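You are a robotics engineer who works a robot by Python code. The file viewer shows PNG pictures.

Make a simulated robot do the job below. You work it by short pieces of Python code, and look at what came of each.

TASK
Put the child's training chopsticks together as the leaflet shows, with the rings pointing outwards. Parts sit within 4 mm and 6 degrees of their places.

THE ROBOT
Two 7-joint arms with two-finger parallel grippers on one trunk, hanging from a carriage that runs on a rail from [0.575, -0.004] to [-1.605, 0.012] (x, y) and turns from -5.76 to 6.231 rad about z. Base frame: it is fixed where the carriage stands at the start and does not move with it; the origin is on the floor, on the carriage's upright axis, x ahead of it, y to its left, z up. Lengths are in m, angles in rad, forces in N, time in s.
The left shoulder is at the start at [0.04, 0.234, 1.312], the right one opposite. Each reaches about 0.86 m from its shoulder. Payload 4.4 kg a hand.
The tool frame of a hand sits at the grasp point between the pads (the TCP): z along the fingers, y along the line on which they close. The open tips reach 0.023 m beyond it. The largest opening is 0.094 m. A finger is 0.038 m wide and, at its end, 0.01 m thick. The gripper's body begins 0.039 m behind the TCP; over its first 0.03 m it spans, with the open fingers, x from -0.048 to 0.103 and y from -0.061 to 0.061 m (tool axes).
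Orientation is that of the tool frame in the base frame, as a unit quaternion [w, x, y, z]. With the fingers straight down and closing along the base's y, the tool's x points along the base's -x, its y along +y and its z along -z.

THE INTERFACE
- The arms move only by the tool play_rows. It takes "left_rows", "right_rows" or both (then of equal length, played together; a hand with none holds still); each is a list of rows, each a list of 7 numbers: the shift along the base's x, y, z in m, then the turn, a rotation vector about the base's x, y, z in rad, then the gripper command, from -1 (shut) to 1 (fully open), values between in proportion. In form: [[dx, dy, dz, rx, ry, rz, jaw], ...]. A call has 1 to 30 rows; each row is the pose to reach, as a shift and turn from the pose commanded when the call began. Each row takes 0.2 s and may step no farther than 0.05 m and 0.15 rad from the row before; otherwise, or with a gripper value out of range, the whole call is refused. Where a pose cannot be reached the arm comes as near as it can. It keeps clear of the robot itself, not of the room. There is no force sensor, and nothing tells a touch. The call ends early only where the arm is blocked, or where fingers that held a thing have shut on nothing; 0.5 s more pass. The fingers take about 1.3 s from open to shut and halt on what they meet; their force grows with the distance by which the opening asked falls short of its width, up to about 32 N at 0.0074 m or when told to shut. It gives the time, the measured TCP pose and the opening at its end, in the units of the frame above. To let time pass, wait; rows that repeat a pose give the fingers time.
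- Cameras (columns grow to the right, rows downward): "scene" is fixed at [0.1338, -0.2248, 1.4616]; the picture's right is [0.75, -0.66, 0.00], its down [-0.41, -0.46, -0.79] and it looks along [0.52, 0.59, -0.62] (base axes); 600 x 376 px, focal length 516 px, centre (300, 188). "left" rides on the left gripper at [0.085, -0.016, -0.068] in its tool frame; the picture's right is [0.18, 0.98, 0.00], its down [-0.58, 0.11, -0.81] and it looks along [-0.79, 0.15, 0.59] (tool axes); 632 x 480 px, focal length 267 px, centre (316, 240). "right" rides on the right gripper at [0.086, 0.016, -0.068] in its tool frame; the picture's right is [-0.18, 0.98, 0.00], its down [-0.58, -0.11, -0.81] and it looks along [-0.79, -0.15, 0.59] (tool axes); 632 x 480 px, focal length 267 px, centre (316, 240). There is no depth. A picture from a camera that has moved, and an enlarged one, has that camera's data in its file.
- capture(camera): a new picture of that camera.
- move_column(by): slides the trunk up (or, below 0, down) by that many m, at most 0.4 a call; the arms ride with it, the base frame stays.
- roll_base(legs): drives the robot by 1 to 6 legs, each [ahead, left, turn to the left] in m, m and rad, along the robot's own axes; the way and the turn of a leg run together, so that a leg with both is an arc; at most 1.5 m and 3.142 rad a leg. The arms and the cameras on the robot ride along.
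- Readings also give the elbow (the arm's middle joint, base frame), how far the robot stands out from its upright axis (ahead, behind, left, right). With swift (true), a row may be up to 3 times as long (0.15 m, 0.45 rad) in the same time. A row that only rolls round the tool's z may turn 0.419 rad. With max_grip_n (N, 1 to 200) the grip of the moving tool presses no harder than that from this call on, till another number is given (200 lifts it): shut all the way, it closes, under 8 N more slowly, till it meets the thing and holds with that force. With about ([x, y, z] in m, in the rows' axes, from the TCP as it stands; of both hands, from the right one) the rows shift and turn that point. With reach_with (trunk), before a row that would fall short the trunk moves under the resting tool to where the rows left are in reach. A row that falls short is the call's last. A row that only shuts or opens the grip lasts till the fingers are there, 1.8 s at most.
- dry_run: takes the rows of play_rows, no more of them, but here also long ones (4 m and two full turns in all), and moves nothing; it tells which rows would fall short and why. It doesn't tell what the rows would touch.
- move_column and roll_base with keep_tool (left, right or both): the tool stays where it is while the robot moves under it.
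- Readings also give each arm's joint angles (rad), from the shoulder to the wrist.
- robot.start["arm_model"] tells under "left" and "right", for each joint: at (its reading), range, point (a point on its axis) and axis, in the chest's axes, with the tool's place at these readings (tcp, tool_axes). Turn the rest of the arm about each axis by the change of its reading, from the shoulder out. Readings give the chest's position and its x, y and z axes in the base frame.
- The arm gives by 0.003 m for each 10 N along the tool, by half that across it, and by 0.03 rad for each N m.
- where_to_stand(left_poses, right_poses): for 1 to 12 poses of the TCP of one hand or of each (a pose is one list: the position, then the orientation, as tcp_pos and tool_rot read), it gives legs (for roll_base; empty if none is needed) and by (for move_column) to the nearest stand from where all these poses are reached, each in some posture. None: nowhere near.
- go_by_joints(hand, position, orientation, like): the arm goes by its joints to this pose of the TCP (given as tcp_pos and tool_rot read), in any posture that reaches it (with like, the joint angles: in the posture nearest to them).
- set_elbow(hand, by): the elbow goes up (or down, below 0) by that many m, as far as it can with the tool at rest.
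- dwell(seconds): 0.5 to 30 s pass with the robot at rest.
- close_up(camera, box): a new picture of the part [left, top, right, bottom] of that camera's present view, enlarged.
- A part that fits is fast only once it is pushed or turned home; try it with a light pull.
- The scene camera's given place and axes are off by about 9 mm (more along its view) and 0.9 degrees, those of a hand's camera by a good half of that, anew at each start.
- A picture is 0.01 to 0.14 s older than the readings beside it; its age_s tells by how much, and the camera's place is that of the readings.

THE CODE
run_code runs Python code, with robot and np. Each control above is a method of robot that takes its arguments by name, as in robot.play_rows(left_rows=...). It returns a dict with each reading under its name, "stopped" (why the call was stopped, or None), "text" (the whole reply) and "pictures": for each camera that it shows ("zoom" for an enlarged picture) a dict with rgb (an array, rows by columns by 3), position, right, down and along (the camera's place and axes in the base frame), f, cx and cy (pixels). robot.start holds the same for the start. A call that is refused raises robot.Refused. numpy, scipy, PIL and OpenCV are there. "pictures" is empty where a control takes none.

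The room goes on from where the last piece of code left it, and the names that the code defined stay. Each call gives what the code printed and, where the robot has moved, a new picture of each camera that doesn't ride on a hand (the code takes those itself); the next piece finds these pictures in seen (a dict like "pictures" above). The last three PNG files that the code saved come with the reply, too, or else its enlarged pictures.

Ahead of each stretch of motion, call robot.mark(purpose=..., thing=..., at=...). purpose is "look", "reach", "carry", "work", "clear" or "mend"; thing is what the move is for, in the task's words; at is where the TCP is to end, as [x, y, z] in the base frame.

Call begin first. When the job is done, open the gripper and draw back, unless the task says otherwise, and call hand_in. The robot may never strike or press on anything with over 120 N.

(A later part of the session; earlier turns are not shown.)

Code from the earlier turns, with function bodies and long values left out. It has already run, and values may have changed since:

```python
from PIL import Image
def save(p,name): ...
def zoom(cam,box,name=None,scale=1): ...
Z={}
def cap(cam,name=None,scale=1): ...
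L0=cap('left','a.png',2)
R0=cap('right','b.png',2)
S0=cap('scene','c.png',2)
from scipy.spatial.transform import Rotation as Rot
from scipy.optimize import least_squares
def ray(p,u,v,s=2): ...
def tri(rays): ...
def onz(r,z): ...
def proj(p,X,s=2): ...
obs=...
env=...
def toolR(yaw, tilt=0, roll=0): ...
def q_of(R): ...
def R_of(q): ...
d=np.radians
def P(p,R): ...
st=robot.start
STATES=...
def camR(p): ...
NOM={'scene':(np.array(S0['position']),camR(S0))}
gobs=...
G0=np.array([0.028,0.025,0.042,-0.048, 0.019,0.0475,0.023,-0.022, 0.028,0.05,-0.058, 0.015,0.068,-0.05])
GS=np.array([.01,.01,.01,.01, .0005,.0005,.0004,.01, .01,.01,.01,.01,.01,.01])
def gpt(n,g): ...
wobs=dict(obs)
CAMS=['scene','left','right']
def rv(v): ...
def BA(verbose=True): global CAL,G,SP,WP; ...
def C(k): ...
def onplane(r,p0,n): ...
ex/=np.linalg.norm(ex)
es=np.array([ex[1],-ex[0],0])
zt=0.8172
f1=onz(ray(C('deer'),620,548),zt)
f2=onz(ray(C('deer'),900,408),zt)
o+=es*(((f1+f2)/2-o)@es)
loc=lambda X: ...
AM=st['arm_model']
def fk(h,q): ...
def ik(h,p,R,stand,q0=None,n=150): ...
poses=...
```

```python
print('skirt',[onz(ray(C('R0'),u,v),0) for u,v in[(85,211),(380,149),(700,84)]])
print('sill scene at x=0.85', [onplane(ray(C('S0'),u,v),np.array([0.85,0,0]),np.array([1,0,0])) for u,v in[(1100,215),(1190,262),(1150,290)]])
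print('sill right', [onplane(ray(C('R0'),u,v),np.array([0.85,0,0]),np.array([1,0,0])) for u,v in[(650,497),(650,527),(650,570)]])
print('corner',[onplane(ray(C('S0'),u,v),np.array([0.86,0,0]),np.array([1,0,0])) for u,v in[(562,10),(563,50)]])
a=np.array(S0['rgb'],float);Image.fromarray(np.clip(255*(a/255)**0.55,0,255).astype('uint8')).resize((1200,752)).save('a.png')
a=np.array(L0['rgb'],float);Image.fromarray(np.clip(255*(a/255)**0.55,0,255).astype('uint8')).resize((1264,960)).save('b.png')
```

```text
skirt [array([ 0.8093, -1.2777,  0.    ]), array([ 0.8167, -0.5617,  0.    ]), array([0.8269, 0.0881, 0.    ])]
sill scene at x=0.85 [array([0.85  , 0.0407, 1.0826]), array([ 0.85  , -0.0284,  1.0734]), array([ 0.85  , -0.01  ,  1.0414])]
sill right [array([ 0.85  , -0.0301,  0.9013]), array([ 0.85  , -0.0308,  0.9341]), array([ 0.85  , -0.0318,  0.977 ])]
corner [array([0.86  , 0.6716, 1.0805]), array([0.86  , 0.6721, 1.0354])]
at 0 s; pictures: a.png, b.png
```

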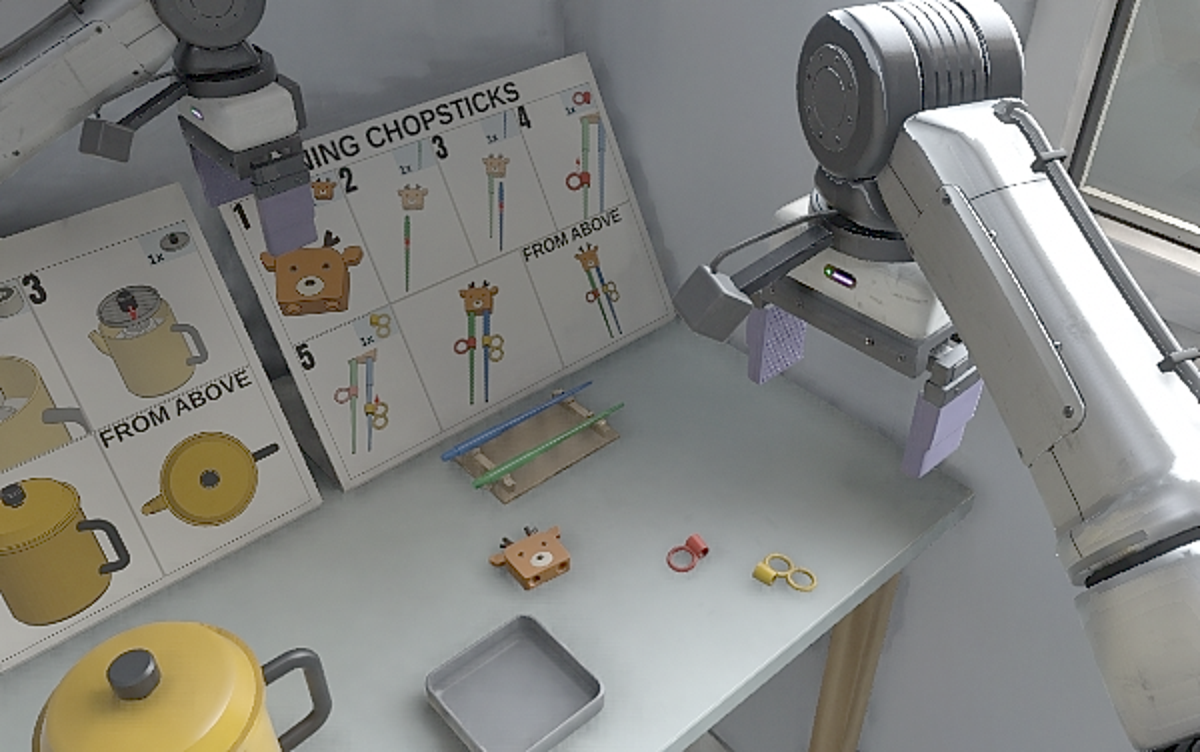

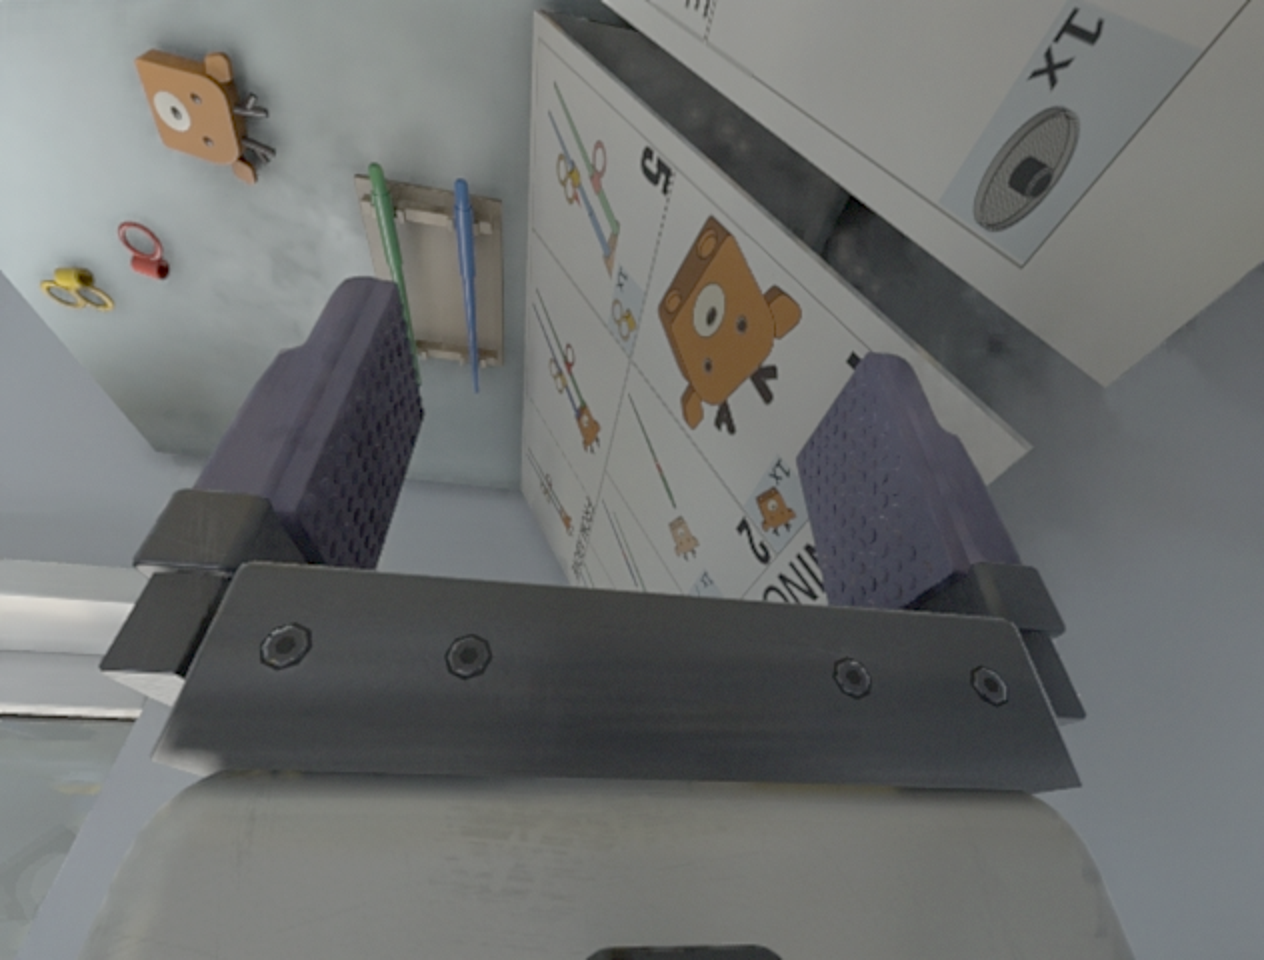

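```python
def clear(X):
    X=np.atleast_2d(X);x,y,z=X.T
    n=np.array([-(1.065-.8),0.59-0.44]);n/=np.linalg.norm(n)
    a=np.array([.44,.8]);b=np.array([.59,1.065]);Pp=np.stack([y,z],1);t=np.clip((Pp-a)@(b-a)/((b-a)@(b-a)),0,1)
    leaf=np.linalg.norm(Pp-a-t[:,None]*(b-a),axis=1)*np.where((t<1)&((Pp-a)@n<0),-1,1)
    ket=np.hypot(np.maximum(np.hypot(x-.172,y-.213)-.07,0),np.maximum(z-.995,0))
    han=np.linalg.norm(X-[.25,.19,.92],axis=1)-.03
    sill=np.sqrt(np.maximum(.78-x,0)**2+np.maximum(abs(z-.98)-.04,0)**2+np.maximum(y-.17,0)**2)
    tab=np.hypot(np.maximum(.06-y,0),np.maximum(z-.8,0))
    return np.min([leaf,ket,han,sill,tab,.835-x,.645-y],0)
def armclear(S,E,W):
    t=np.linspace(0,1,8)[:,None]
    return min((clear(S+t*(E-S))-.07).min(),(clear(E+t*(W-E))-(.075-.025*t[:,0])).min())
def swivel(h,p,R,stand):
    x0,psi,zc=stand;B=rv([0,0,psi]);sg=1 if h=='left' else -1
    S=np.array([x0,0,zc])+B@[.04,sg*.2343,0];W=np.array(p)-.162*R[:,2];D=np.linalg.norm(W-S)
    if D>0.685 or D<0.28:return []
    u=(W-S)/D;a=(.376**2-.327**2+D*D)/(2*D);rr=np.sqrt(.376**2-a*a)
    dn=np.array([0,0,-1.]);dn=dn-u*(dn@u);dn/=np.linalg.norm(dn);ou=sg*np.cross(u,dn)
    out=[]
    for s in range(0,121,15):
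        E=S+a*u+rr*(np.cos(d(s))*dn+np.sin(d(s))*ou)
        f=(W-E)/.327;inn=(S-E)-f*((S-E)@f);inn/=np.linalg.norm(inn);f=f-0.095*(-inn)*1.0;f/=np.linalg.norm(f)
        out.append((s,np.arccos(f@R[:,2]),armclear(S,E,W),E))
    return out
H=np.array([0.38,0.25,0.88]);ya=d(-60);sv=np.array([np.cos(ya),np.sin(ya),0]);up=np.array([0,0,1.])
poses=[('left','deer',[0.476,0.253,0.83],toolR(d(82),d(-22))),('left','hold',H-.014*sv+.021*up,toolR(ya+np.pi,d(-22))),
('right','red',[0.58,0.17,0.823],toolR(d(265))),('right','yel',[0.62,0.11,0.823],toolR(d(285))),('right','ins',H+.045*sv+.015*up,toolR(ya,d(-15))),('right','tip',H+.19*sv+.015*up,toolR(ya)),('right','green',[0.535,0.353,0.835],toolR(0,d(-15))),('right','blue',[0.535,0.40,0.835],toolR(0,d(-15)))]
for stand in [(0.2,0.8,1.28),(0.25,0.7,1.28),(0.25,0.9,1.31),(0.3,0.6,1.31),(0.3,0.8,1.35),(0.35,0.8,1.38),(0.4,0.7,1.36)]:
    print(stand)
    for h,n,p,R in poses:
        print('  %5s'%n,' '.join('%d:%s%3d'%(s,'*' if j>2 else ' ',c*1000) for s,j,c,E in swivel(h,p,R,stand)))
for h in('left','right'): print([(s,round(j,2),np.round(E,2)) for s,j,c,E in swivel(h,*STATES[0][h],(0,0,1.312))])
```

```text
(0.2, 0.8, 1.28)
   deer 0: -75 15: -74 30: -31 45:  14 60:  39 75:  35 90:  44 105:  70 120: 102
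   hold 0:*-71 15: -58 30: -17 45:  19 60:  12 75:   2 90:  16 105:  25 120:  35
    red 0:  82 15:  92 30: 104 45: 104 60:  50 75:  14 90:  27 105:  16 120:  18
    yel 0:  97 15: 107 30: 110 45: 110 60:  65 75:  22 90:  25 105:   8 120:  -1
    ins 0: 105 15: 110 30: 121 45:  97 60:  48 75:  32 90:  56 105:  62 120:  87
    tip 0:*152 15:*160 30:*169 45: 102 60:  41 75:  13 90:  21 105:  12 120:  23
  green 0:  83 15:  90 30: 108 45: 108 60:  75 75:  62 90:  74 105:  87 120:  97
   blue 0:  79 15:  79 30:  79 45:  79 60:  79 75:  79 90:  79 105:  79 120:  79
(0.25, 0.7, 1.28)
   deer 0:*-75 15: -72 30: -23 45:  20 60:  12 75:   5 90:  12 105:  44 120:  66
   hold 0:*-71 15: -67 30: -24 45:  17 60:  11 75:  -6 90:   1 105:   4 120:   8
    red 0:  85 15:  94 30: 104 45:  67 60:  15 75: -13 90:   2 105:  -7 120:   0
    yel 0: 101 15: 110 30: 110 45:  80 60:  23 75: -14 90:  -4 105: -24 120: -28
    ins 0: 107 15: 109 30: 118 45:  72 60:  28 75:  21 90:  46 105:  57 120:  87
    tip 0:*155 15:*159 30:*126 45:  57 60:   1 75:  -8 90:  -2 105:  -1 120:  19
  green 0:  88 15:  95 30: 111 45:  87 60:  56 75:  47 90:  63 105:  73 120:  85
   blue 0:  79 15:  79 30:  79 45:  79 60:  79 75:  79 90:  79 105:  79 120:  79
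(0.25, 0.9, 1.31)
   deer 0: -75 15: -75 30: -38 45:   9 60:  58 75:  52 90:  58 105:  81 120: 105
   hold 0: -71 15: -67 30: -35 45:   7 60:  42 75:  31 90:  37 105:  37 120:  40
    red 0: 102 15: 107 30: 115 45:  54 60:   0 75: -14 90: -16 105: -28 120: -22
    yel 0: 110 15: 110 30: 110 45:  78 60:  17 75: -10 90: -19 105: -43 120: -51
    ins 0: 128 15: 127 30: 103 45:  47 60:   9 75:  20 90:  34 105:  50 120:  84
    tip 0: 175 15: 175 30:  99 45:  32 60: -14 75:  -1 90: -17 105: -11 120:  14
  green 0:  94 15: 101 30: 107 45:  63 60:  31 75:  29 90:  42 105:  42 120:  55
   blue 0:  79 15:  79 30:  79 45:  79 60:  57 75:  55 90:  72 105:  73 120:  79
(0.3, 0.6, 1.31)
   deer 0: -75 15: -75 30: -24 45:  35 60:  17 75:   2 90:   5 105:  33 120:  43
   hold 0: -68 15: -67 30: -41 45:   2 60:  41 75:  23 90:  11 105:   2 120:  -8
    red 0: 104 15: 108 30: 100 45:  42 60:  -6 75: -11 90: -11 105: -16 120:  -6
    yel 0: 110 15: 110 30: 110 45:  49 60:  -5 75: -17 90: -28 105: -43 120: -42
    ins 0: 129 15: 129 30: 110 45:  57 60:  21 75:  31 90:  46 105:  60 120:  92
    tip 0:*170 15:*163 30:  91 45:  27 60: -16 75:   1 90: -10 105:  -2 120:  25
  green 0: 120 15: 120 30: 114 45:  80 60:  58 75:  57 90:  74 105:  76 120:  87
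   blue 0:  79 15:  79 30:  79 45:  79 60:  79 75:  79 90:  79 105:  79 120:  79
(0.3, 0.8, 1.35)
   deer 0: -75 15: -75 30: -36 45:  21 60:  63 75:  50 90:  51 105:  73 120:  81
   hold 0: -63 15: -52 30: -30 45:   7 60:  43 75:  54 90:  49 105:  29 120:  22
    red 0: 121 15: 124 30:  82 45:  23 60: -13 75:  -7 90: -29 105: -34 120: -21
    yel 0: 110 15: 110 30: 101 45:  37 60:  -8 75: -12 90: -45 105: -62 120: -61
    ins 0: 138 15: 138 30:  81 45:  33 60:  16 75:  38 90:  40 105:  60 120:  97
    tip 0: 188 15: 123 30:  54 45:   0 60: -11 75: -14 90: -18 105:  -2 120:  32
  green 0: 120 15: 120 30:  94 45:  60 60:  43 75:  50 90:  48 105:  50 120:  63
   blue 0:  79 15:  79 30:  79 45:  79 60:  77 75:  79 90:  79 105:  79 120:  79
(0.35, 0.8, 1.38)
   deer 0: -65 15: -60 30: -37 45:  19 60:  74 75:  64 90:  61 105:  71 120:  74
   hold 0: -24 15: -24 30: -10 45:   9 60:  38 75:  64 90:  77 105:  47 120:  26
    red 0: 133 15:  97 30:  36 45: -11 60: -13 75: -35 90: -49 105: -46 120: -27
    yel 0: 110 15: 110 30:  47 45:  -6 60: -15 75: -52 90: -77 105: -85 120: -75
    ins 0: 138 15: 101 30:  50 45:  18 60:  23 75:  33 90:  42 105:  67 120: 108
    tip 0: 130 15:  62 30:   5 45: -19 60: -15 75: -25 90: -16 105:  11 120:  55
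  green 0: 120 15: 108 30:  72 45:  48 60:  42 75:  43 90:  36 105:  40 120:  54
   blue 0:  79 15:  79 30:  79 45:  79 60:  79 75:  79 90:  78 105:  79 120:  79
(0.4, 0.7, 1.36)
   deer 0: -73 15: -68 30: -51 45:  12 60:  72 75:  45 90:  34 105:  42 120:  40
   hold 0:  -6 15: -15 30:  -8 45:   5 60:  20 75:  44 90:  68 105:  82 120:  38
    red 0: 123 15:  59 30:   0 45: -49 60: -36 75: -60 90: -68 105: -60 120: -35
    yel 0: 110 15:  63 30:  -2 45: -55 60: -54 75: -88 90: -105 105: -104 120: -85
    ins 0: 138 15:  85 30:  36 45:   3 60:   8 75:  27 90:  38 105:  64 120: 105
    tip 0:  99 15:  34 30: -19 45: -46 60: -27 75: -32 90: -18 105:  13 120:  60
  green 0: 120 15:  84 30:  48 45:  25 60:  22 75:  27 90:  21 105:  27 120:  43
   blue 0:  79 15:  79 30:  79 45:  66 60:  63 75:  70 90:  67 105:  71 120:  79
[(0, np.float64(2.48), array([0.22, 0.36, 1.01])), (15, np.float64(2.44), array([0.18, 0.42, 1.02])), (30, np.float64(2.31), array([0.15, 0.47, 1.04])), (45, np.float64(2.14), array([0.12, 0.52, 1.08])), (60, np.float64(1.94), array([0.1 , 0.56, 1.14])), (75, np.float64(1.72), array([0.09, 0.59, 1.2 ])), (90, np.float64(1.5), array([0.1 , 0.6 , 1.27])), (105, np.float64(1.27), array([0.11, 0.6 , 1.34])), (120, np.float64(1.04), array([0.13, 0.59, 1.41]))]
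[(0, np.float64(2.36), array([ 0.3 , -0.1 ,  1.07])), (15, np.float64(2.33), array([ 0.32, -0.15,  1.08])), (30, np.float64(2.23), array([ 0.35, -0.2 ,  1.1 ])), (45, np.float64(2.08), array([ 0.37, -0.24,  1.14])), (60, np.float64(1.91), array([ 0.39, -0.27,  1.18])), (75, np.float64(1.73), array([ 0.4 , -0.29,  1.24])), (90, np.float64(1.53), array([ 0.41, -0.29,  1.29])), (105, np.float64(1.34), array([ 0.41, -0.29,  1.35])), (120, np.float64(1.14), array([ 0.4 , -0.26,  1.41]))]
at 0 s; pictures: none, as the robot has not moved
```

```python
from scipy.interpolate import PchipInterpolator
CMD={h:[STATES[0][h][0].copy(),STATES[0][h][1].copy(),1.0] for h in('left','right')}
NS=[0];LAST=[st];LOG=[]
def jaw(w): return float(np.clip(w/0.094*2-1,-1,1))
def rvec(R): return Rot.from_matrix(R).as_rotvec()
def mkrows(h,wps,n,ease=True):
    p0,R0_,j0=CMD[h];K=[np.r_[np.zeros(6),j0]];L=[0];Rp=R0_
    for w in wps:
        p,R,j=w
        R=Rp if R is None else R
        K.append(np.r_[np.array(p)-p0,rvec(R@R0_.T),K[-1][6] if j is None else j])
        L.append(L[-1]+max(np.linalg.norm(K[-1][:3]-K[-2][:3])/.05,np.linalg.norm(rvec(R@Rp.T))/.15,1e-3));Rp=R
    f=PchipInterpolator(np.array(L)/L[-1],np.array(K));t=np.arange(1,n+1)/n
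    if ease: t=0.4*t+0.6*(3*t*t-2*t**3)
    rows=f(t);rows[:,6]=np.clip(rows[:,6],-1,1)
    return rows
def note(r,show=True):
    NS[0]+=1;LAST[0]=r
    STATES[NS[0]]={h:(np.array(r[h+'_tcp_pos']),R_of(r[h+'_tool_rot'])) for h in('left','right')}
    LOG.append((NS[0],{h:[np.copy(a) for a in CMD[h]] for h in CMD},{k:v for k,v in r.items() if k!='pictures'}))
    if show:
        print('state',NS[0],'t',r['time'],'stopped',r['stopped'],'chest',r.get('chest position'))
        for h in CMD:
            p,R=STATES[NS[0]][h]
            print(' ',h,p,'err mm',np.round((p-CMD[h][0])*1000,1),'mrad',np.round(rvec(R@CMD[h][1].T)*1000,1),'open',r[h+'_opening'],'elbow',r[h+'_elbow'],'q',r[h+'_joint angles'])
def play(rows,dry=False,**kw):
    a={h+'_rows':np.array(v).tolist() for h,v in rows.items()}
    if dry:
        r=robot.dry_run(**a);print('dry:',r['text']);return r
    r=robot.play_rows(**a,**kw)
    for h,v in rows.items():
        v=np.array(v)[-1];CMD[h]=[CMD[h][0]+v[:3],rv(v[3:6])@CMD[h][1],v[6]]
    note(r)
    if r['stopped']: print(r['text'])
    return r
def move(n,left=None,right=None,dry=False,ease=True,**kw):
    return play({h:mkrows(h,w,n,ease) for h,w in(('left',left),('right',right)) if w},dry,**kw)
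w=[([0.44,0.02,0.99],toolR(d(300)),1)]
r=move(20,right=w,dry=True);print(r.keys())
if 'short' not in r['text'] or 'no row' in r['text']:
    robot.mark(purpose='reach',thing='green chopstick',at=w[0][0])
    r=move(20,right=w);print(r['text'])
```

```text
dry: every row is in reach
dict_keys(['stopped', 'text', 'every row is in reach', 'pictures'])
state 1 t 4.3 stopped None chest [-0.0002, 0.0004, 1.3122]
  left [0.4022 0.4901 1.0841] err mm [ 0.3 -0.3  0.4] mrad [-1.4 -0.  -0.4] open 0.094 elbow [0.108, 0.5533, 1.1228] q [0.175, 1.002, 0.086, 1.943, 1.107, -2.005, 0.295]
  right [0.4398 0.0199 0.9889] err mm [-0.2 -0.1 -1.1] mrad [-0.3 -4.5 -2.8] open 0.0938 elbow [0.3838, -0.3002, 1.1771] q [1.196, 0.264, -1.58, 1.745, 1.19, -1.529, -0.6]
time: 4.3
left_tcp_pos: [0.4022, 0.4901, 1.0841]
left_tool_rot: [0.0, 0.0, 1.0, -0.001]
left_opening: 0.094
left_joint angles: [0.175, 1.002, 0.086, 1.943, 1.107, -2.005, 0.295]
left_elbow: [0.108, 0.5533, 1.1228]
right_tcp_pos: [0.4398, 0.0199, 0.9889]
right_tool_rot: [-0.001, 0.865, -0.501, 0.002]
right_opening: 0.0938
right_joint angles: [1.196, 0.264, -1.58, 1.745, 1.19, -1.529, -0.6]
right_elbow: [0.3838, -0.3002, 1.1771]
right joints allow a turn about the tool's z of: [3.84, -2.443]
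trunk travel left (down, up): [-0.449, 0.321]
robot x, y, heading: [-0.0009, -0.0027, 0.003]
stands out: [0.502, 0.094, 0.63, 0.356]
chest position: [-0.0002, 0.0004, 1.3122]
chest axes: [[1.0, 0.0, -0.0001], [0.0, 1.0, 0.0], [0.0001, 0.0, 1.0]]
at 4 s; pictures: scene
```

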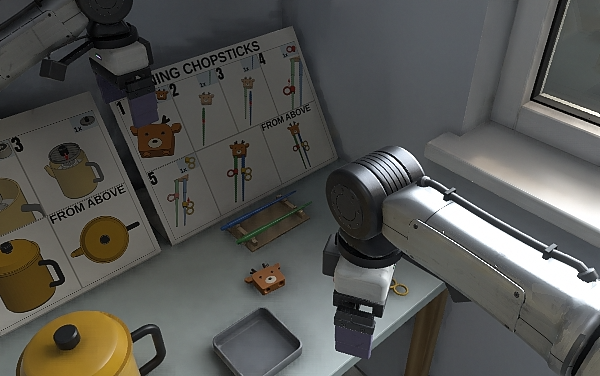

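```python
def snap(cam,key,box=None,name=None,gam=1.0):
    p=zoom(cam,[float(b) for b in box]) if box is not None else cap(cam)
    p['cam']=cam;p['st']=NS[0];Z[key]=p
    if name: show(key,name,gam)
    return p
from PIL import ImageDraw
def show(key,name,gam=1.0,pts=None,lines=None):
    a=np.array(Z[key]['rgb'],float);im=Image.fromarray(np.clip(255*(a/255)**gam,0,255).astype('uint8'))
    im=im.resize((im.width*2,im.height*2),Image.LANCZOS);dr=ImageDraw.Draw(im)
    if pts is not None:
        for u,v in np.atleast_2d(proj(C(key),pts)): dr.line([u-5,v,u+5,v],fill=(255,0,255));dr.line([u,v-5,u,v+5],fill=(255,0,255))
    for l in lines or []: dr.line([tuple(x) for x in proj(C(key),l)],fill=(0,255,255))
    im.save(name)
def boxof(cam,pts,m=6):
    base={'scene':S0,'left':L0,'right':R0}[cam];p=dict(base);p['st']=NS[0]
    uv=np.atleast_2d(proj(C(p),np.array(pts),1));h,w=base['rgb'].shape[:2]
    lo=uv.min(0)-m;hi=uv.max(0)+m;c=(lo+hi)/2;s=max((hi-lo)[0]/w,(hi-lo)[1]/h,1/6.);s=min(s,1);sz=np.array([w,h])*s/2
    c=np.clip(c,sz,np.array([w,h])-sz);return list(np.round(np.r_[c-sz,c+sz]))
def look(cam,key,pts,name=None,gam=1.0,m=6): return snap(cam,key,boxof(cam,pts,m),name,gam)
snap('right','R1',None,'a.png')
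look('right','R1deer',[WP['cornL'],WP['cornR'],WP['eyeL']+[-.02,.02,0],WP['eyeR']+[.02,.02,0],WP['bpeg']],'b.png',.8)
print('sill',[onplane(ray(C('S0'),u,v),np.array([0.84,0,0]),np.array([1,0,0])) for u,v in[(900,264)]])
zs=onplane(ray(C('S0'),900,264),np.array([0.84,0,0]),np.array([1,0,0]))[2];print(onz(ray(C('S0'),856,284),zs))
```

```text
sill [array([0.84  , 0.1888, 0.9782])]
[0.7853 0.1946 0.9782]
at 4 s; pictures: a.png, b.png
```

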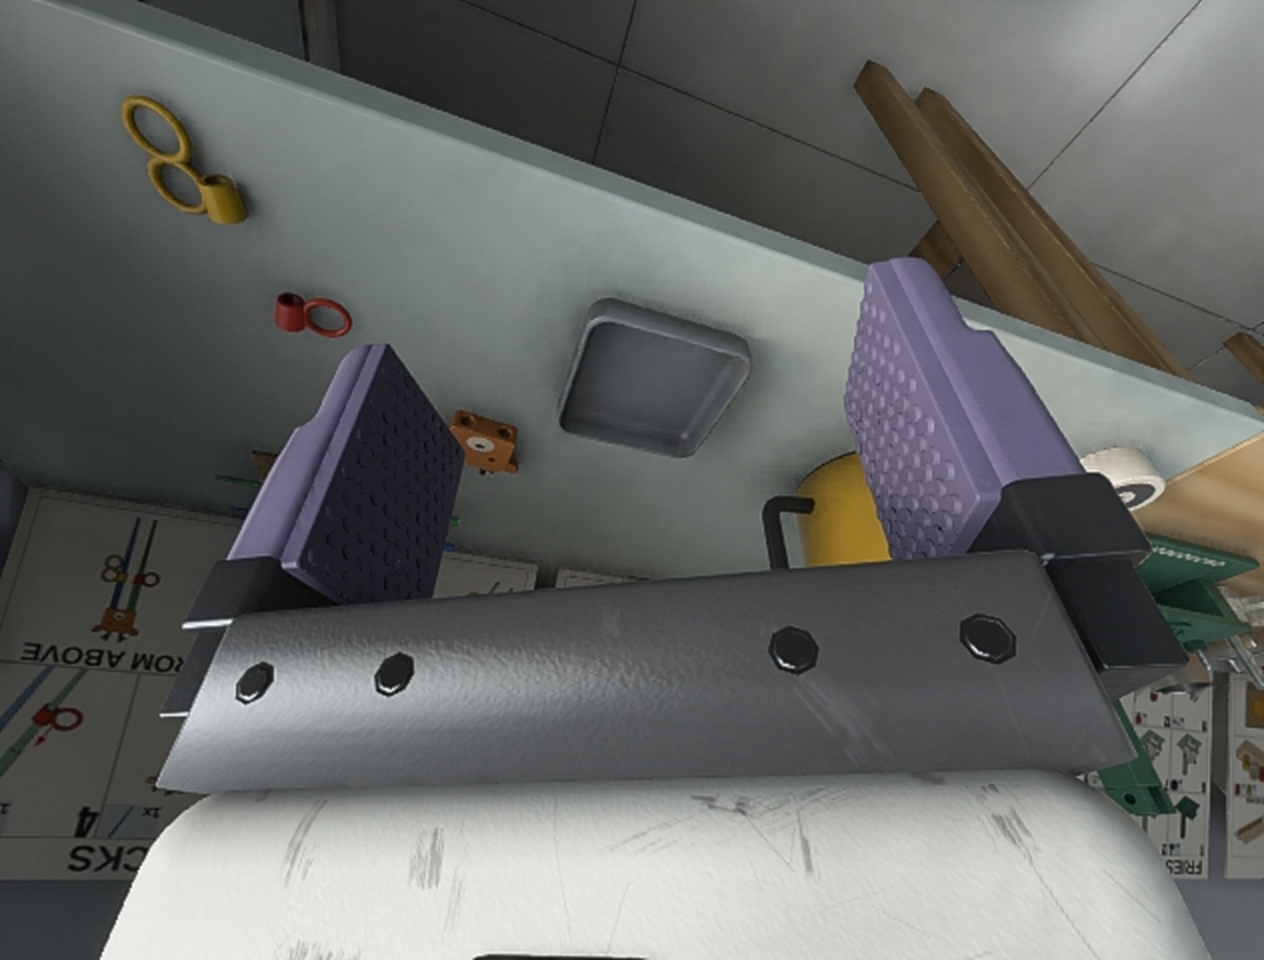

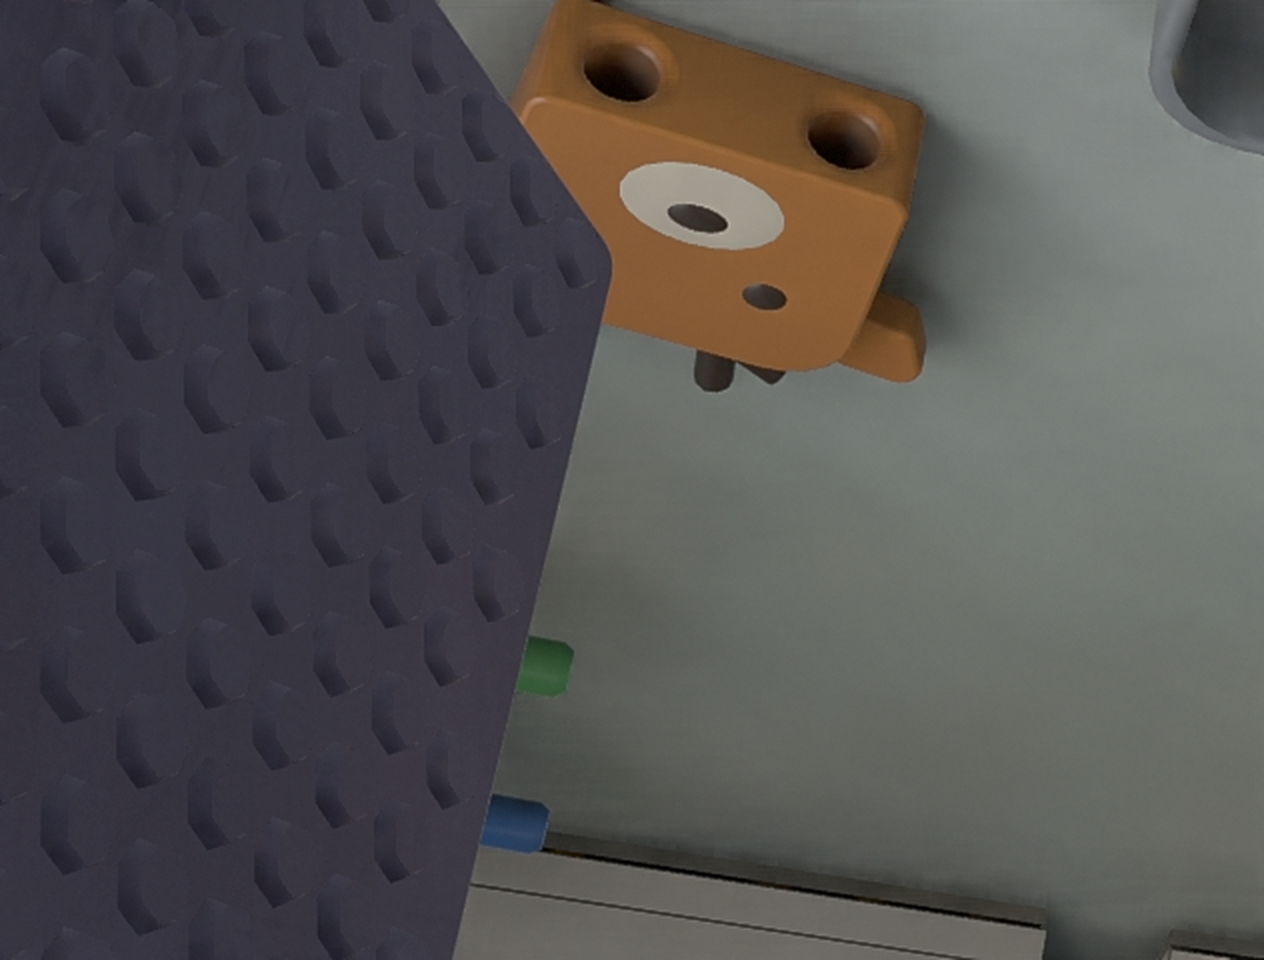

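```python
look('right','R1red',[WP['redring'],WP['rsmall']],'a.png',.8)
look('right','R1yel',[WP['yring1'],WP['yring2']+[0,-.01,0],WP['ysmall']+[0,.015,0]],'b.png',.8)
tp,tR=STATES[1]['right']
look('scene','S1g',[tp+tR@[0,0,.02],tp+tR@[0,.05,-.05],tp+tR@[0,-.05,-.05]],'c.png',.7,m=20)
wobs['eyeL'].append(('R1deer',765,297));wobs['nose'].append(('R1deer',698,218));wobs['muz'].append(('R1deer',702,206))
wobs['gpeg'].append(('R1deer',571,668));wobs['bpeg'].append(('R1deer',546,827));wobs['leafBL'].append(('R1deer',1045,929))
wobs['holeL']=[('deer',645,585),('R1deer',851,133)];wobs['holeR']=[('deer',864,473),('R1deer',630,64)]
BA()
print('kettle base',[onz(ray(C('R1'),u,v),.80) for u,v in[(800,490),(820,465),(855,453)]])
```

```text
cost 53.42538305908376 102
[[-0.0047  0.0002 -0.0034  0.0043 -0.0064  0.0071]
 [-0.0008  0.0014  0.0017 -0.0021 -0.0094  0.0038]
 [-0.0049  0.0001  0.0022 -0.0046 -0.0063  0.0034]]
[[0.0015 0.0009 0.0012 0.0018 0.0016 0.0013]
 [0.0005 0.0002 0.0006 0.0021 0.0015 0.0008]
 [0.0005 0.0001 0.0006 0.0019 0.0014 0.0009]]
[ 0.0262  0.0217  0.0395 -0.0483  0.0184  0.0478  0.023  -0.029   0.0255  0.0471 -0.0586  0.0189  0.0595 -0.0495]
[('Lf1', 'padB-', [1.2, -5.3]), ('Rf1', 'padB-', [-2.4, 6.8]), ('SgR', 'tipF+', [-5.0, 2.9])]
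eyeL [0.4664 0.2639 0.8155] [0.0005 0.0005 0.0009]
eyeR [0.4882 0.2607 0.8154] [0.0005 0.0005 0.001 ]
nose [0.4756 0.2504 0.8161] [0.0005 0.0005 0.0009]
muz [0.4753 0.2484 0.8157] [0.0005 0.0005 0.0009]
cornL [0.4534 0.2413 0.8157] [0.0005 0.0005 0.0009]
cornR [0.4947 0.2354 0.8157] [0.0005 0.0005 0.001 ]
gpeg [0.4827 0.353  0.8198] [0.0006 0.0005 0.001 ]
bpeg [0.4831 0.4016 0.8199] [0.0006 0.0006 0.0011]
gsh [0.4986 0.3531 0.8195] [0.0006 0.0005 0.0011]
bsh [0.4987 0.4017 0.8197] [0.0006 0.0006 0.0011]
gstep [0.5469 0.3528 0.8184] [0.0007 0.0006 0.0012]
bstep [0.5474 0.4011 0.8184] [0.0007 0.0006 0.0012]
btip [0.6634 0.3998 0.8152] [0.001  0.0007 0.0014]
gtip [0.6654 0.355  0.8125] [0.0025 0.003  0.0035]
redring [0.5705 0.1788 0.8027] [0.0006 0.0005 0.0012]
yring1 [0.6239 0.119  0.8044] [0.0011 0.0007 0.0017]
yring2 [0.628  0.0975 0.8017] [0.0011 0.0007 0.0016]
rsmall [0.5872 0.1703 0.8044] [0.001  0.0008 0.0017]
ysmall [0.6086 0.1108 0.8051] [0.001  0.0007 0.0016]
board [0.6433 0.336  0.7977] [0.002  0.0024 0.0031]
board2 [0.5009 0.3328 0.8033] [0.0006 0.0005 0.0011]
leafBL [0.4007 0.4412 0.8043] [0.0007 0.001  0.0013]
tablecorner [0.8301 0.06   0.796 ] [0.0018 0.001  0.0022]
leafBR [0.824  0.4391 0.8022] [0.0018 0.0012 0.002 ]
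holeL [0.4609 0.2393 0.8084] [0.0005 0.0007 0.0011]
holeR [0.4865 0.2365 0.8076] [0.0005 0.0007 0.0011]
kettle base [array([0.2182, 0.2424, 0.8   ]), array([0.2226, 0.2078, 0.8   ]), array([0.2064, 0.1864, 0.8   ])]
at 4 s; pictures: a.png, b.png, c.png
```

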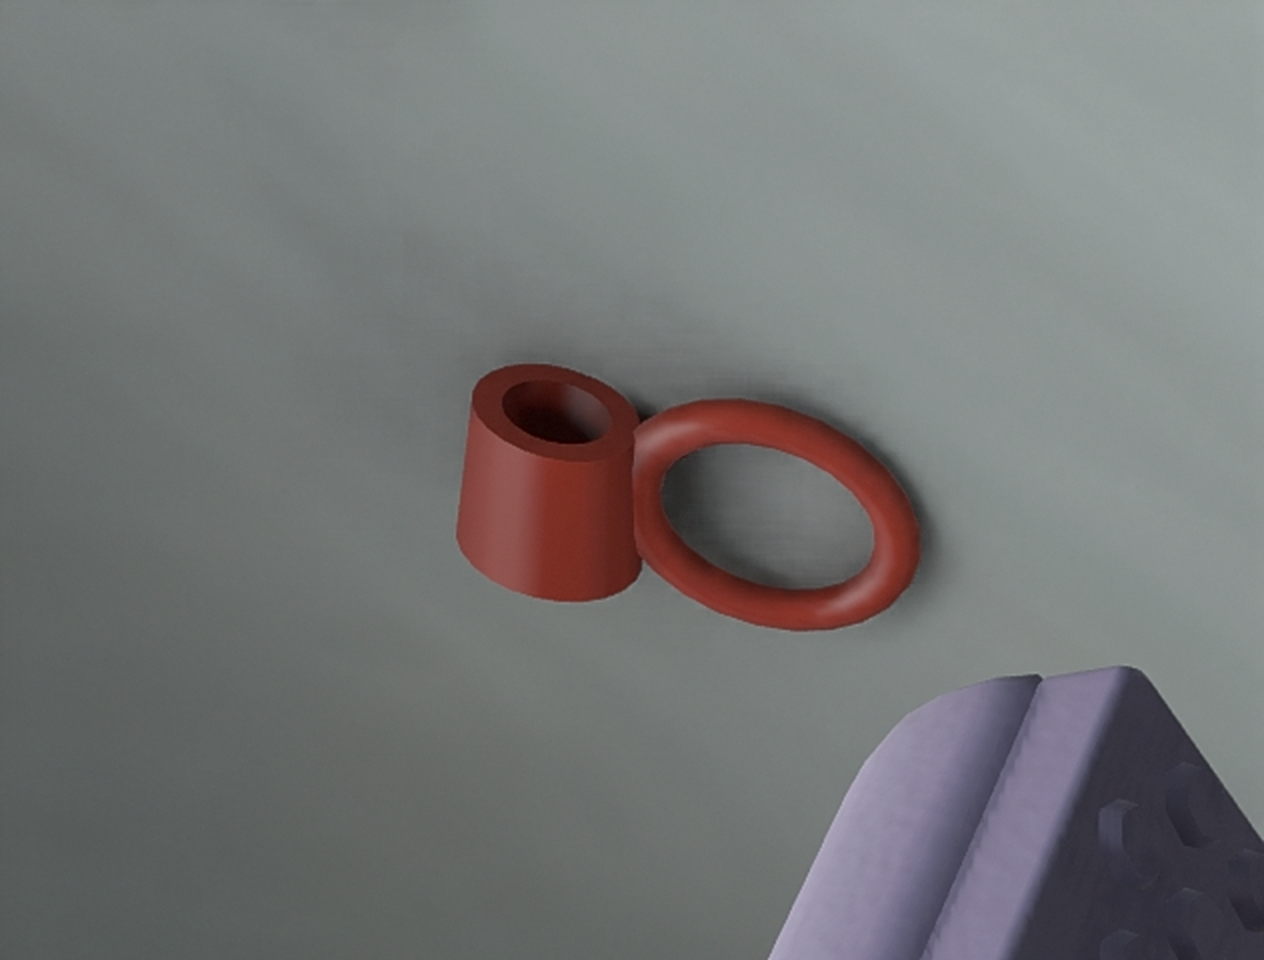

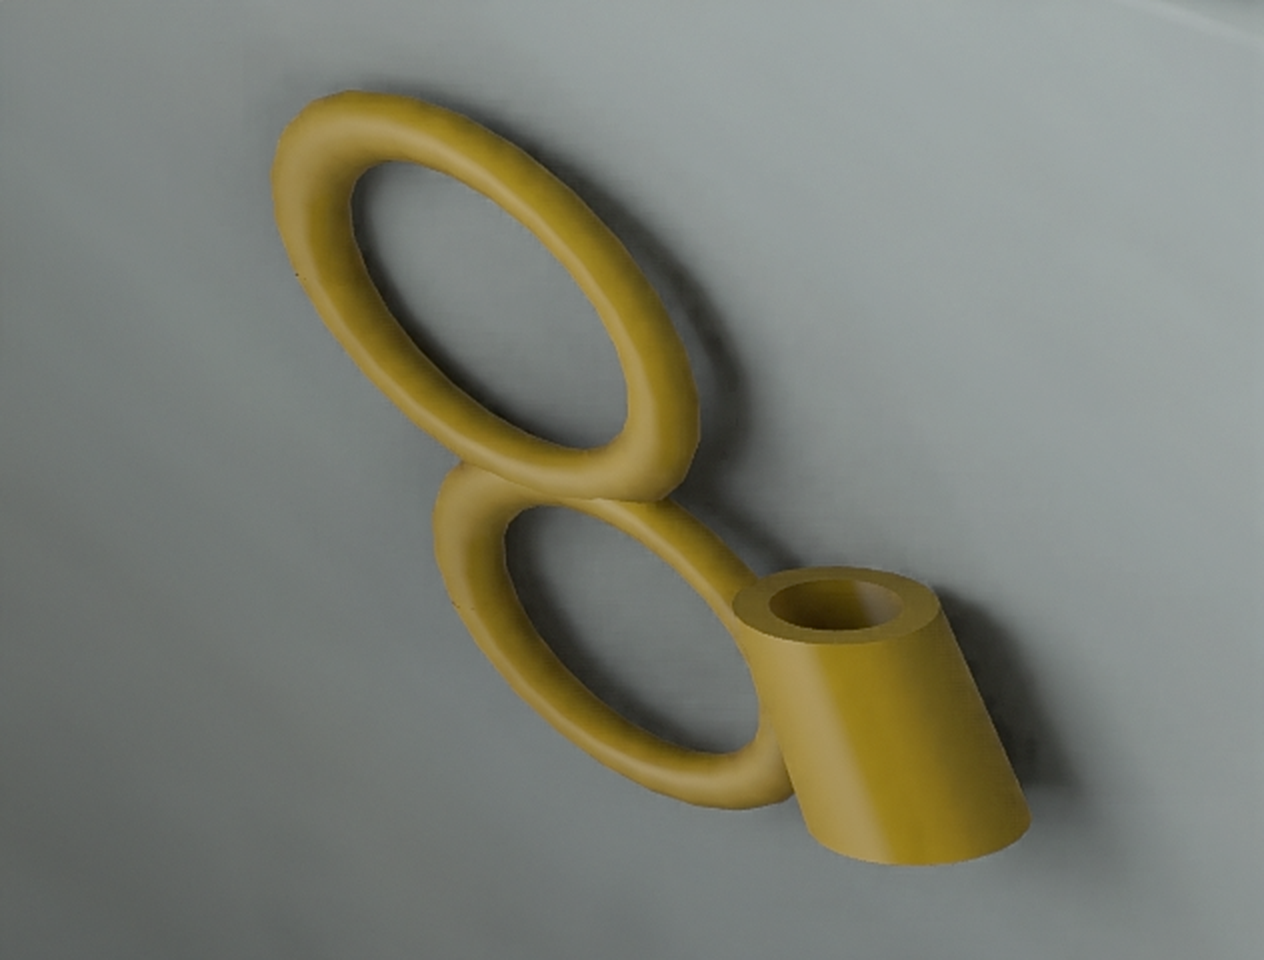

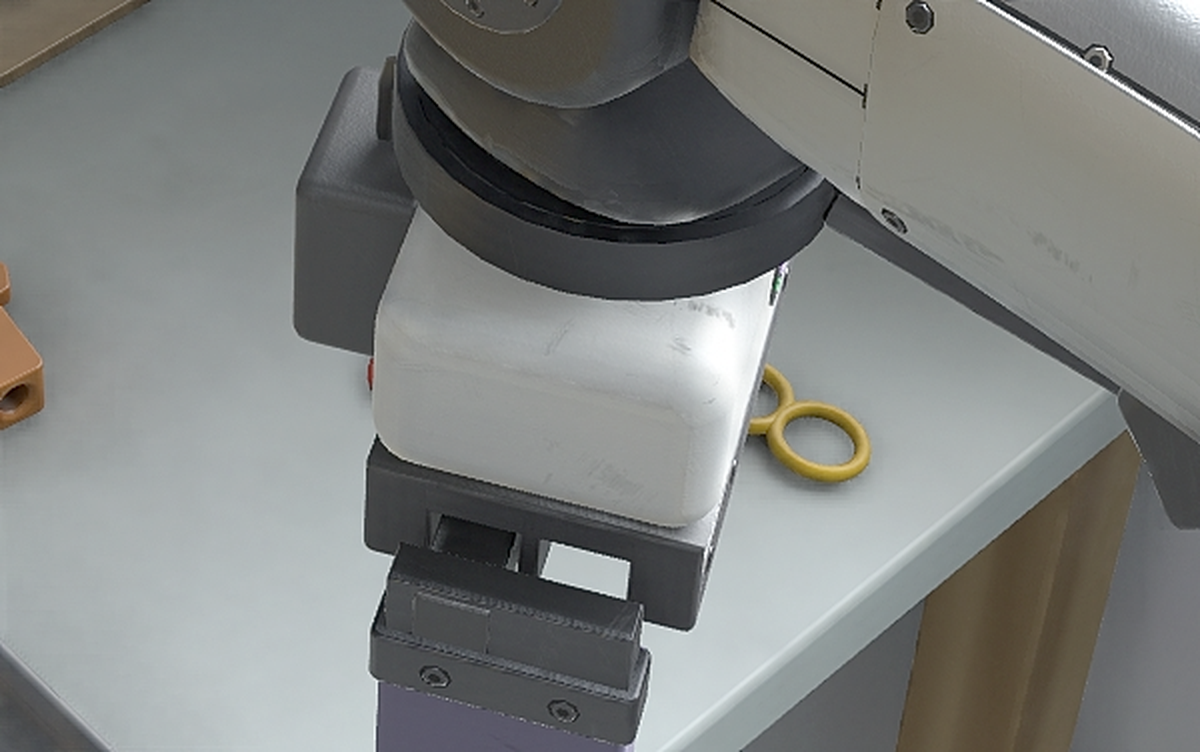

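```python
wobs['redring'].append(('R1red',768,516));wobs['rsmall'].append(('R1red',557,412))
wobs['yring2'].append(('R1yel',490,306));wobs['yring1'].append(('R1yel',634,627));wobs['ysmall'].append(('R1yel',837,605))
wobs['gtip'].append(('R1',216,477));wobs['leafBR'].append(('R1',29,488))
BA()
def track(h,q,path,Wt=np.ones(7),pull=0,qr=None):
    rg=np.array(AM[h]['range']);q=np.array(q,float);out=[]
    for p,R,stand in path:
        x0,psi,zc=stand;B=rv([0,0,psi]);c=np.array([x0,0,zc]);pl=B.T@(p-c);Rl=B.T@R
        if pull: q=q+pull*(qr-q)
        for it in range(8):
            t,Rr,pts,ax=fk(h,q);e=np.r_[pl-t,0.3*rvec(Rl@Rr.T)]
            if np.linalg.norm(e)<1e-4:break
            J=np.r_[np.cross(ax,t-pts).T,0.3*ax.T];w=Wt.copy()
            for k in range(2):
                dq=(w[:,None]*J.T)@np.linalg.solve((J*w)@J.T+1e-5*np.eye(6),e)
                w=np.where(((q+dq<rg[:,0])&(dq<0))|((q+dq>rg[:,1])&(dq>0)),1e-3,w)
            q=np.clip(q+dq,rg[:,0],rg[:,1])
        pw=pts@B.T+c;out.append((q.copy(),pw[3],armclear(pw[1],pw[3],pw[5]),np.linalg.norm(e)))
    return out
def seg(a,b,s1,s2=None,n=20):
    s2=s1 if s2 is None else s2;r_=rvec(b[1]@a[1].T)
    return [(np.array(a[0])+(np.array(b[0])-a[0])*t,rv(r_*t)@a[1],np.array(s1)+(np.array(s2)-s1)*t) for t in np.linspace(0,1,n+1)[1:]]
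pth=seg(STATES[0]['right'],STATES[1]['right'],(0,0,1.312))
mid=np.array(AM['right']['range']).mean(1)
for pull in(0,.005,.01,.02,.05): print(pull,track('right',AM['right']['at'],pth,pull=pull,qr=mid)[-1])
```

```text
cost 58.92105500419113 109
[[-0.005   0.     -0.0047  0.0063 -0.0065  0.0061]
 [-0.0004  0.0015  0.0016 -0.0041 -0.0101  0.0036]
 [-0.0045  0.0001  0.0022 -0.0065 -0.0051  0.0037]]
[[0.0013 0.0009 0.001  0.0014 0.0014 0.0009]
 [0.0005 0.0002 0.0006 0.0016 0.0014 0.0008]
 [0.0005 0.0001 0.0006 0.0014 0.0013 0.0008]]
[ 0.0265  0.0217  0.0395 -0.0484  0.0185  0.048   0.023  -0.0291  0.0258  0.0471 -0.0588  0.0191  0.0596 -0.0497]
[('Lf1', 'padB-', [1.2, -5.1]), ('Lf2', 'padB+', [-3.4, -2.6]), ('Rf1', 'padB-', [-1.7, 7.0]), ('SgR', 'tipF+', [-4.6, 3.2]), ('deer', 'holeR', [-0.1, 4.1]), ('R1deer', 'holeR', [-2.8, 3.1])]
eyeL [0.4666 0.264  0.8161] [0.0005 0.0004 0.0009]
eyeR [0.4883 0.2609 0.8161] [0.0005 0.0004 0.0009]
nose [0.4758 0.2505 0.8167] [0.0005 0.0004 0.0009]
muz [0.4754 0.2485 0.8163] [0.0005 0.0004 0.0009]
cornL [0.4536 0.2415 0.8162] [0.0005 0.0004 0.0009]
cornR [0.4949 0.2356 0.8164] [0.0005 0.0004 0.0009]
gpeg [0.4829 0.3531 0.8205] [0.0005 0.0005 0.0009]
bpeg [0.4833 0.4017 0.8207] [0.0006 0.0005 0.001 ]
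gsh [0.4987 0.3532 0.8202] [0.0006 0.0005 0.001 ]
bsh [0.4988 0.4017 0.8205] [0.0006 0.0005 0.001 ]
gstep [0.547  0.3529 0.8192] [0.0006 0.0005 0.001 ]
bstep [0.5474 0.4012 0.8193] [0.0007 0.0006 0.0011]
btip [0.6632 0.3998 0.8164] [0.0009 0.0007 0.0012]
gtip [0.6634 0.3529 0.8162] [0.0019 0.0023 0.0027]
redring [0.5705 0.179  0.8036] [0.0005 0.0004 0.001 ]
yring1 [0.6246 0.1196 0.8042] [0.0007 0.0006 0.0012]
yring2 [0.6275 0.0977 0.8035] [0.0008 0.0006 0.0012]
rsmall [0.5864 0.1699 0.8066] [0.0006 0.0006 0.001 ]
ysmall [0.6079 0.1108 0.807 ] [0.0007 0.0006 0.0011]
board [0.6423 0.3351 0.8001] [0.0018 0.0023 0.0029]
board2 [0.5011 0.3329 0.8041] [0.0006 0.0005 0.001 ]
leafBL [0.4009 0.4412 0.8053] [0.0007 0.001  0.0012]
tablecorner [0.8294 0.0606 0.7978] [0.0017 0.001  0.0018]
leafBR [0.8227 0.4388 0.8045] [0.0016 0.0012 0.0016]
holeL [0.461  0.2394 0.8091] [0.0005 0.0006 0.001 ]
holeR [0.4867 0.2367 0.8081] [0.0006 0.0007 0.0011]
0 (array([ 1.0828,  0.2565, -1.4453,  1.743 ,  1.1006, -1.641 , -0.6524]), array([ 0.3688, -0.2993,  1.142 ]), np.float64(0.25276497031624445), np.float64(2.398516900688191e-08))
0.005 (array([ 1.07  ,  0.2548, -1.4299,  1.743 ,  1.0899, -1.6536, -0.6589]), array([ 0.3669, -0.2988,  1.1382]), np.float64(0.2527647238285249), np.float64(9.62107675819533e-08))
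0.01 (array([ 1.0582,  0.2531, -1.4156,  1.743 ,  1.0799, -1.6652, -0.665 ]), array([ 0.3651, -0.2982,  1.1347]), np.float64(0.2527644947316876), np.float64(3.019650986149016e-07))
0.02 (array([ 1.037 ,  0.2496, -1.39  ,  1.743 ,  1.0617, -1.6859, -0.6764]), array([ 0.3618, -0.2971,  1.1284]), np.float64(0.2527639464924504), np.float64(1.2648184577585168e-06))
0.05 (array([ 0.9892,  0.2397, -1.332 ,  1.743 ,  1.0191, -1.7324, -0.7039]), array([ 0.3541, -0.2938,  1.1145]), np.float64(0.25275673038363206), np.float64(1.5085588990247539e-05))
at 4 s; pictures: none, as the robot has not moved
```

```python
stand=(0.26,0.85,1.42)
for h,n,p,R in poses:
    print('  %5s'%n,' '.join('%d:%s%3d'%(s,'*' if j>2 else ' ',c*1000) for s,j,c,E in swivel(h,p,R,stand)))
o_=track('left',AM['left']['at'],seg(STATES[1]['left'],STATES[1]['left'],(0,0,1.312),(0.26,.85,1.312)))
for a in o_[::5]+[o_[-1]]: print(a)
psi=0.85;Ld=0.26*(psi/2)/np.sin(psi/2)
robot.mark(purpose='reach',thing='green chopstick',at=[0.535,0.344,0.99])
r=robot.roll_base(legs=[[Ld*np.cos(psi/2+0.007),-Ld*np.sin(psi/2+0.007),psi]],keep_tool='left');note(r,False);print(r['text'])
```

```text
deer 0: -24 15: -21 30:  -2 45:  34 60:  74 75: 109 90: 117 105: 129 120: 130
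   hold 0: -15 15:  -9 30:   4 45:  30 60:  57 75:  76 90:  76 105:  57 120:  55
    red 0: 134 15: 134 30: 134 45:  89 60:  63 75:  47 90:  22 105:  12 120:  17
    yel 0: 110 15: 110 30: 110 45: 101 60:  69 75:  47 90:  12 105:  -9 120: -16
    ins 0: 138 15: 138 30: 120 45:  84 60:  75 75:  67 90:  65 105:  80 120: 112
    tip 0: 203 15: 181 30: 117 45:  73 60:  55 75:  23 90:  10 105:  16 120:  40
  green 0: 120 15: 120 30: 120 45: 120 60: 117 75: 114 90: 107 105: 107 120: 115
   blue 
(array([ 0.2311,  0.9968,  0.0142,  1.9548,  1.1162, -2.0047,  0.3041]), array([0.1065, 0.5536, 1.1216]), np.float64(-0.007701591861677307), np.float64(6.256272271715618e-07))
(array([ 0.4643,  0.9409, -0.2923,  1.9998,  1.132 , -2.0031,  0.3167]), array([0.1072, 0.5571, 1.1217]), np.float64(-0.009482941687130778), np.float64(1.7948139547812725e-07))
(array([ 0.6373,  0.859 , -0.5251,  2.0228,  1.1405, -2.0014,  0.2924]), array([0.1055, 0.5498, 1.122 ]), np.float64(-0.005296541761568213), np.float64(9.580995324339419e-08))
(array([ 0.7508,  0.7616, -0.6824,  2.0273,  1.1379, -2.0068,  0.228 ]), array([0.1029, 0.5305, 1.1204]), np.float64(0.006308779006668), np.float64(6.958661014351744e-08))
(array([ 0.818 ,  0.6876, -0.7792,  2.0182,  1.1361, -2.0058,  0.1534]), array([0.1006, 0.5081, 1.1208]), np.float64(0.024081547524876082), np.float64(3.902866505481871e-08))
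time: 11.9
left_tcp_pos: [0.3971, 0.4893, 1.0827]
left_tool_rot: [0.0, 0.001, 1.0, -0.002]
left_opening: 0.094
left_joint angles: [0.808, 0.682, -0.764, 2.014, 1.126, -2.012, 0.141]
left_elbow: [0.0945, 0.5048, 1.1194]
right_tcp_pos: [0.5293, 0.3419, 0.9891]
right_tool_rot: [0.001, 0.995, -0.099, 0.0]
right_opening: 0.0938
right_joint angles: [1.196, 0.262, -1.578, 1.738, 1.197, -1.531, -0.609]
right_elbow: [0.7308, 0.0883, 1.1758]
trunk travel left (down, up): [-0.449, 0.321]
robot x, y, heading: [0.2541, -0.0026, 0.849]
stands out: [0.522, 0.094, 0.535, 0.356]
chest position: [0.2547, -0.0023, 1.3122]
chest axes: [[0.6616, 0.7498, -0.0002], [-0.7498, 0.6616, -0.0001], [0.0, 0.0002, 1.0]]
at 12 s; pictures: scene
```

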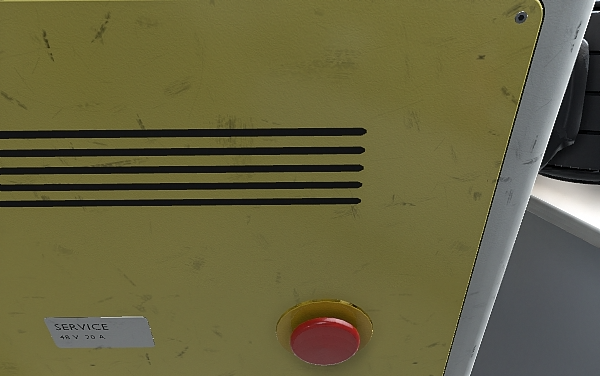

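```python
robot.mark(purpose='reach',thing='deer topper',at=[0.397,0.489,1.083])
r=robot.move_column(by=0.10,keep_tool='both');note(r,False);print(r['text'])
snap('right','R3',None,'a.png',.8);snap('left','L3',None,'b.png',.8)
```

```text
time: 13.9
left_tcp_pos: [0.3962, 0.4897, 1.0827]
left_tool_rot: [0.0, 0.001, 1.0, -0.002]
left_opening: 0.094
left_joint angles: [0.67, 0.689, -0.853, 1.916, 0.962, -1.81, 0.054]
left_elbow: [0.0711, 0.4821, 1.1851]
right_tcp_pos: [0.5285, 0.3407, 0.9885]
right_tool_rot: [0.001, 0.995, -0.099, 0.0]
right_opening: 0.0938
right_joint angles: [1.066, 0.227, -1.667, 1.567, 1.073, -1.377, -0.681]
right_elbow: [0.7076, 0.0811, 1.2289]
trunk travel left (down, up): [-0.549, 0.221]
robot x, y, heading: [0.2541, -0.0026, 0.849]
stands out: [0.523, 0.094, 0.536, 0.352]
chest position: [0.2522, -0.0021, 1.41]
chest axes: [[0.6616, 0.7499, 0.0], [-0.7499, 0.6616, 0.0], [0.0, 0.0, 1.0]]
at 14 s; pictures: scene, a.png, b.png
```

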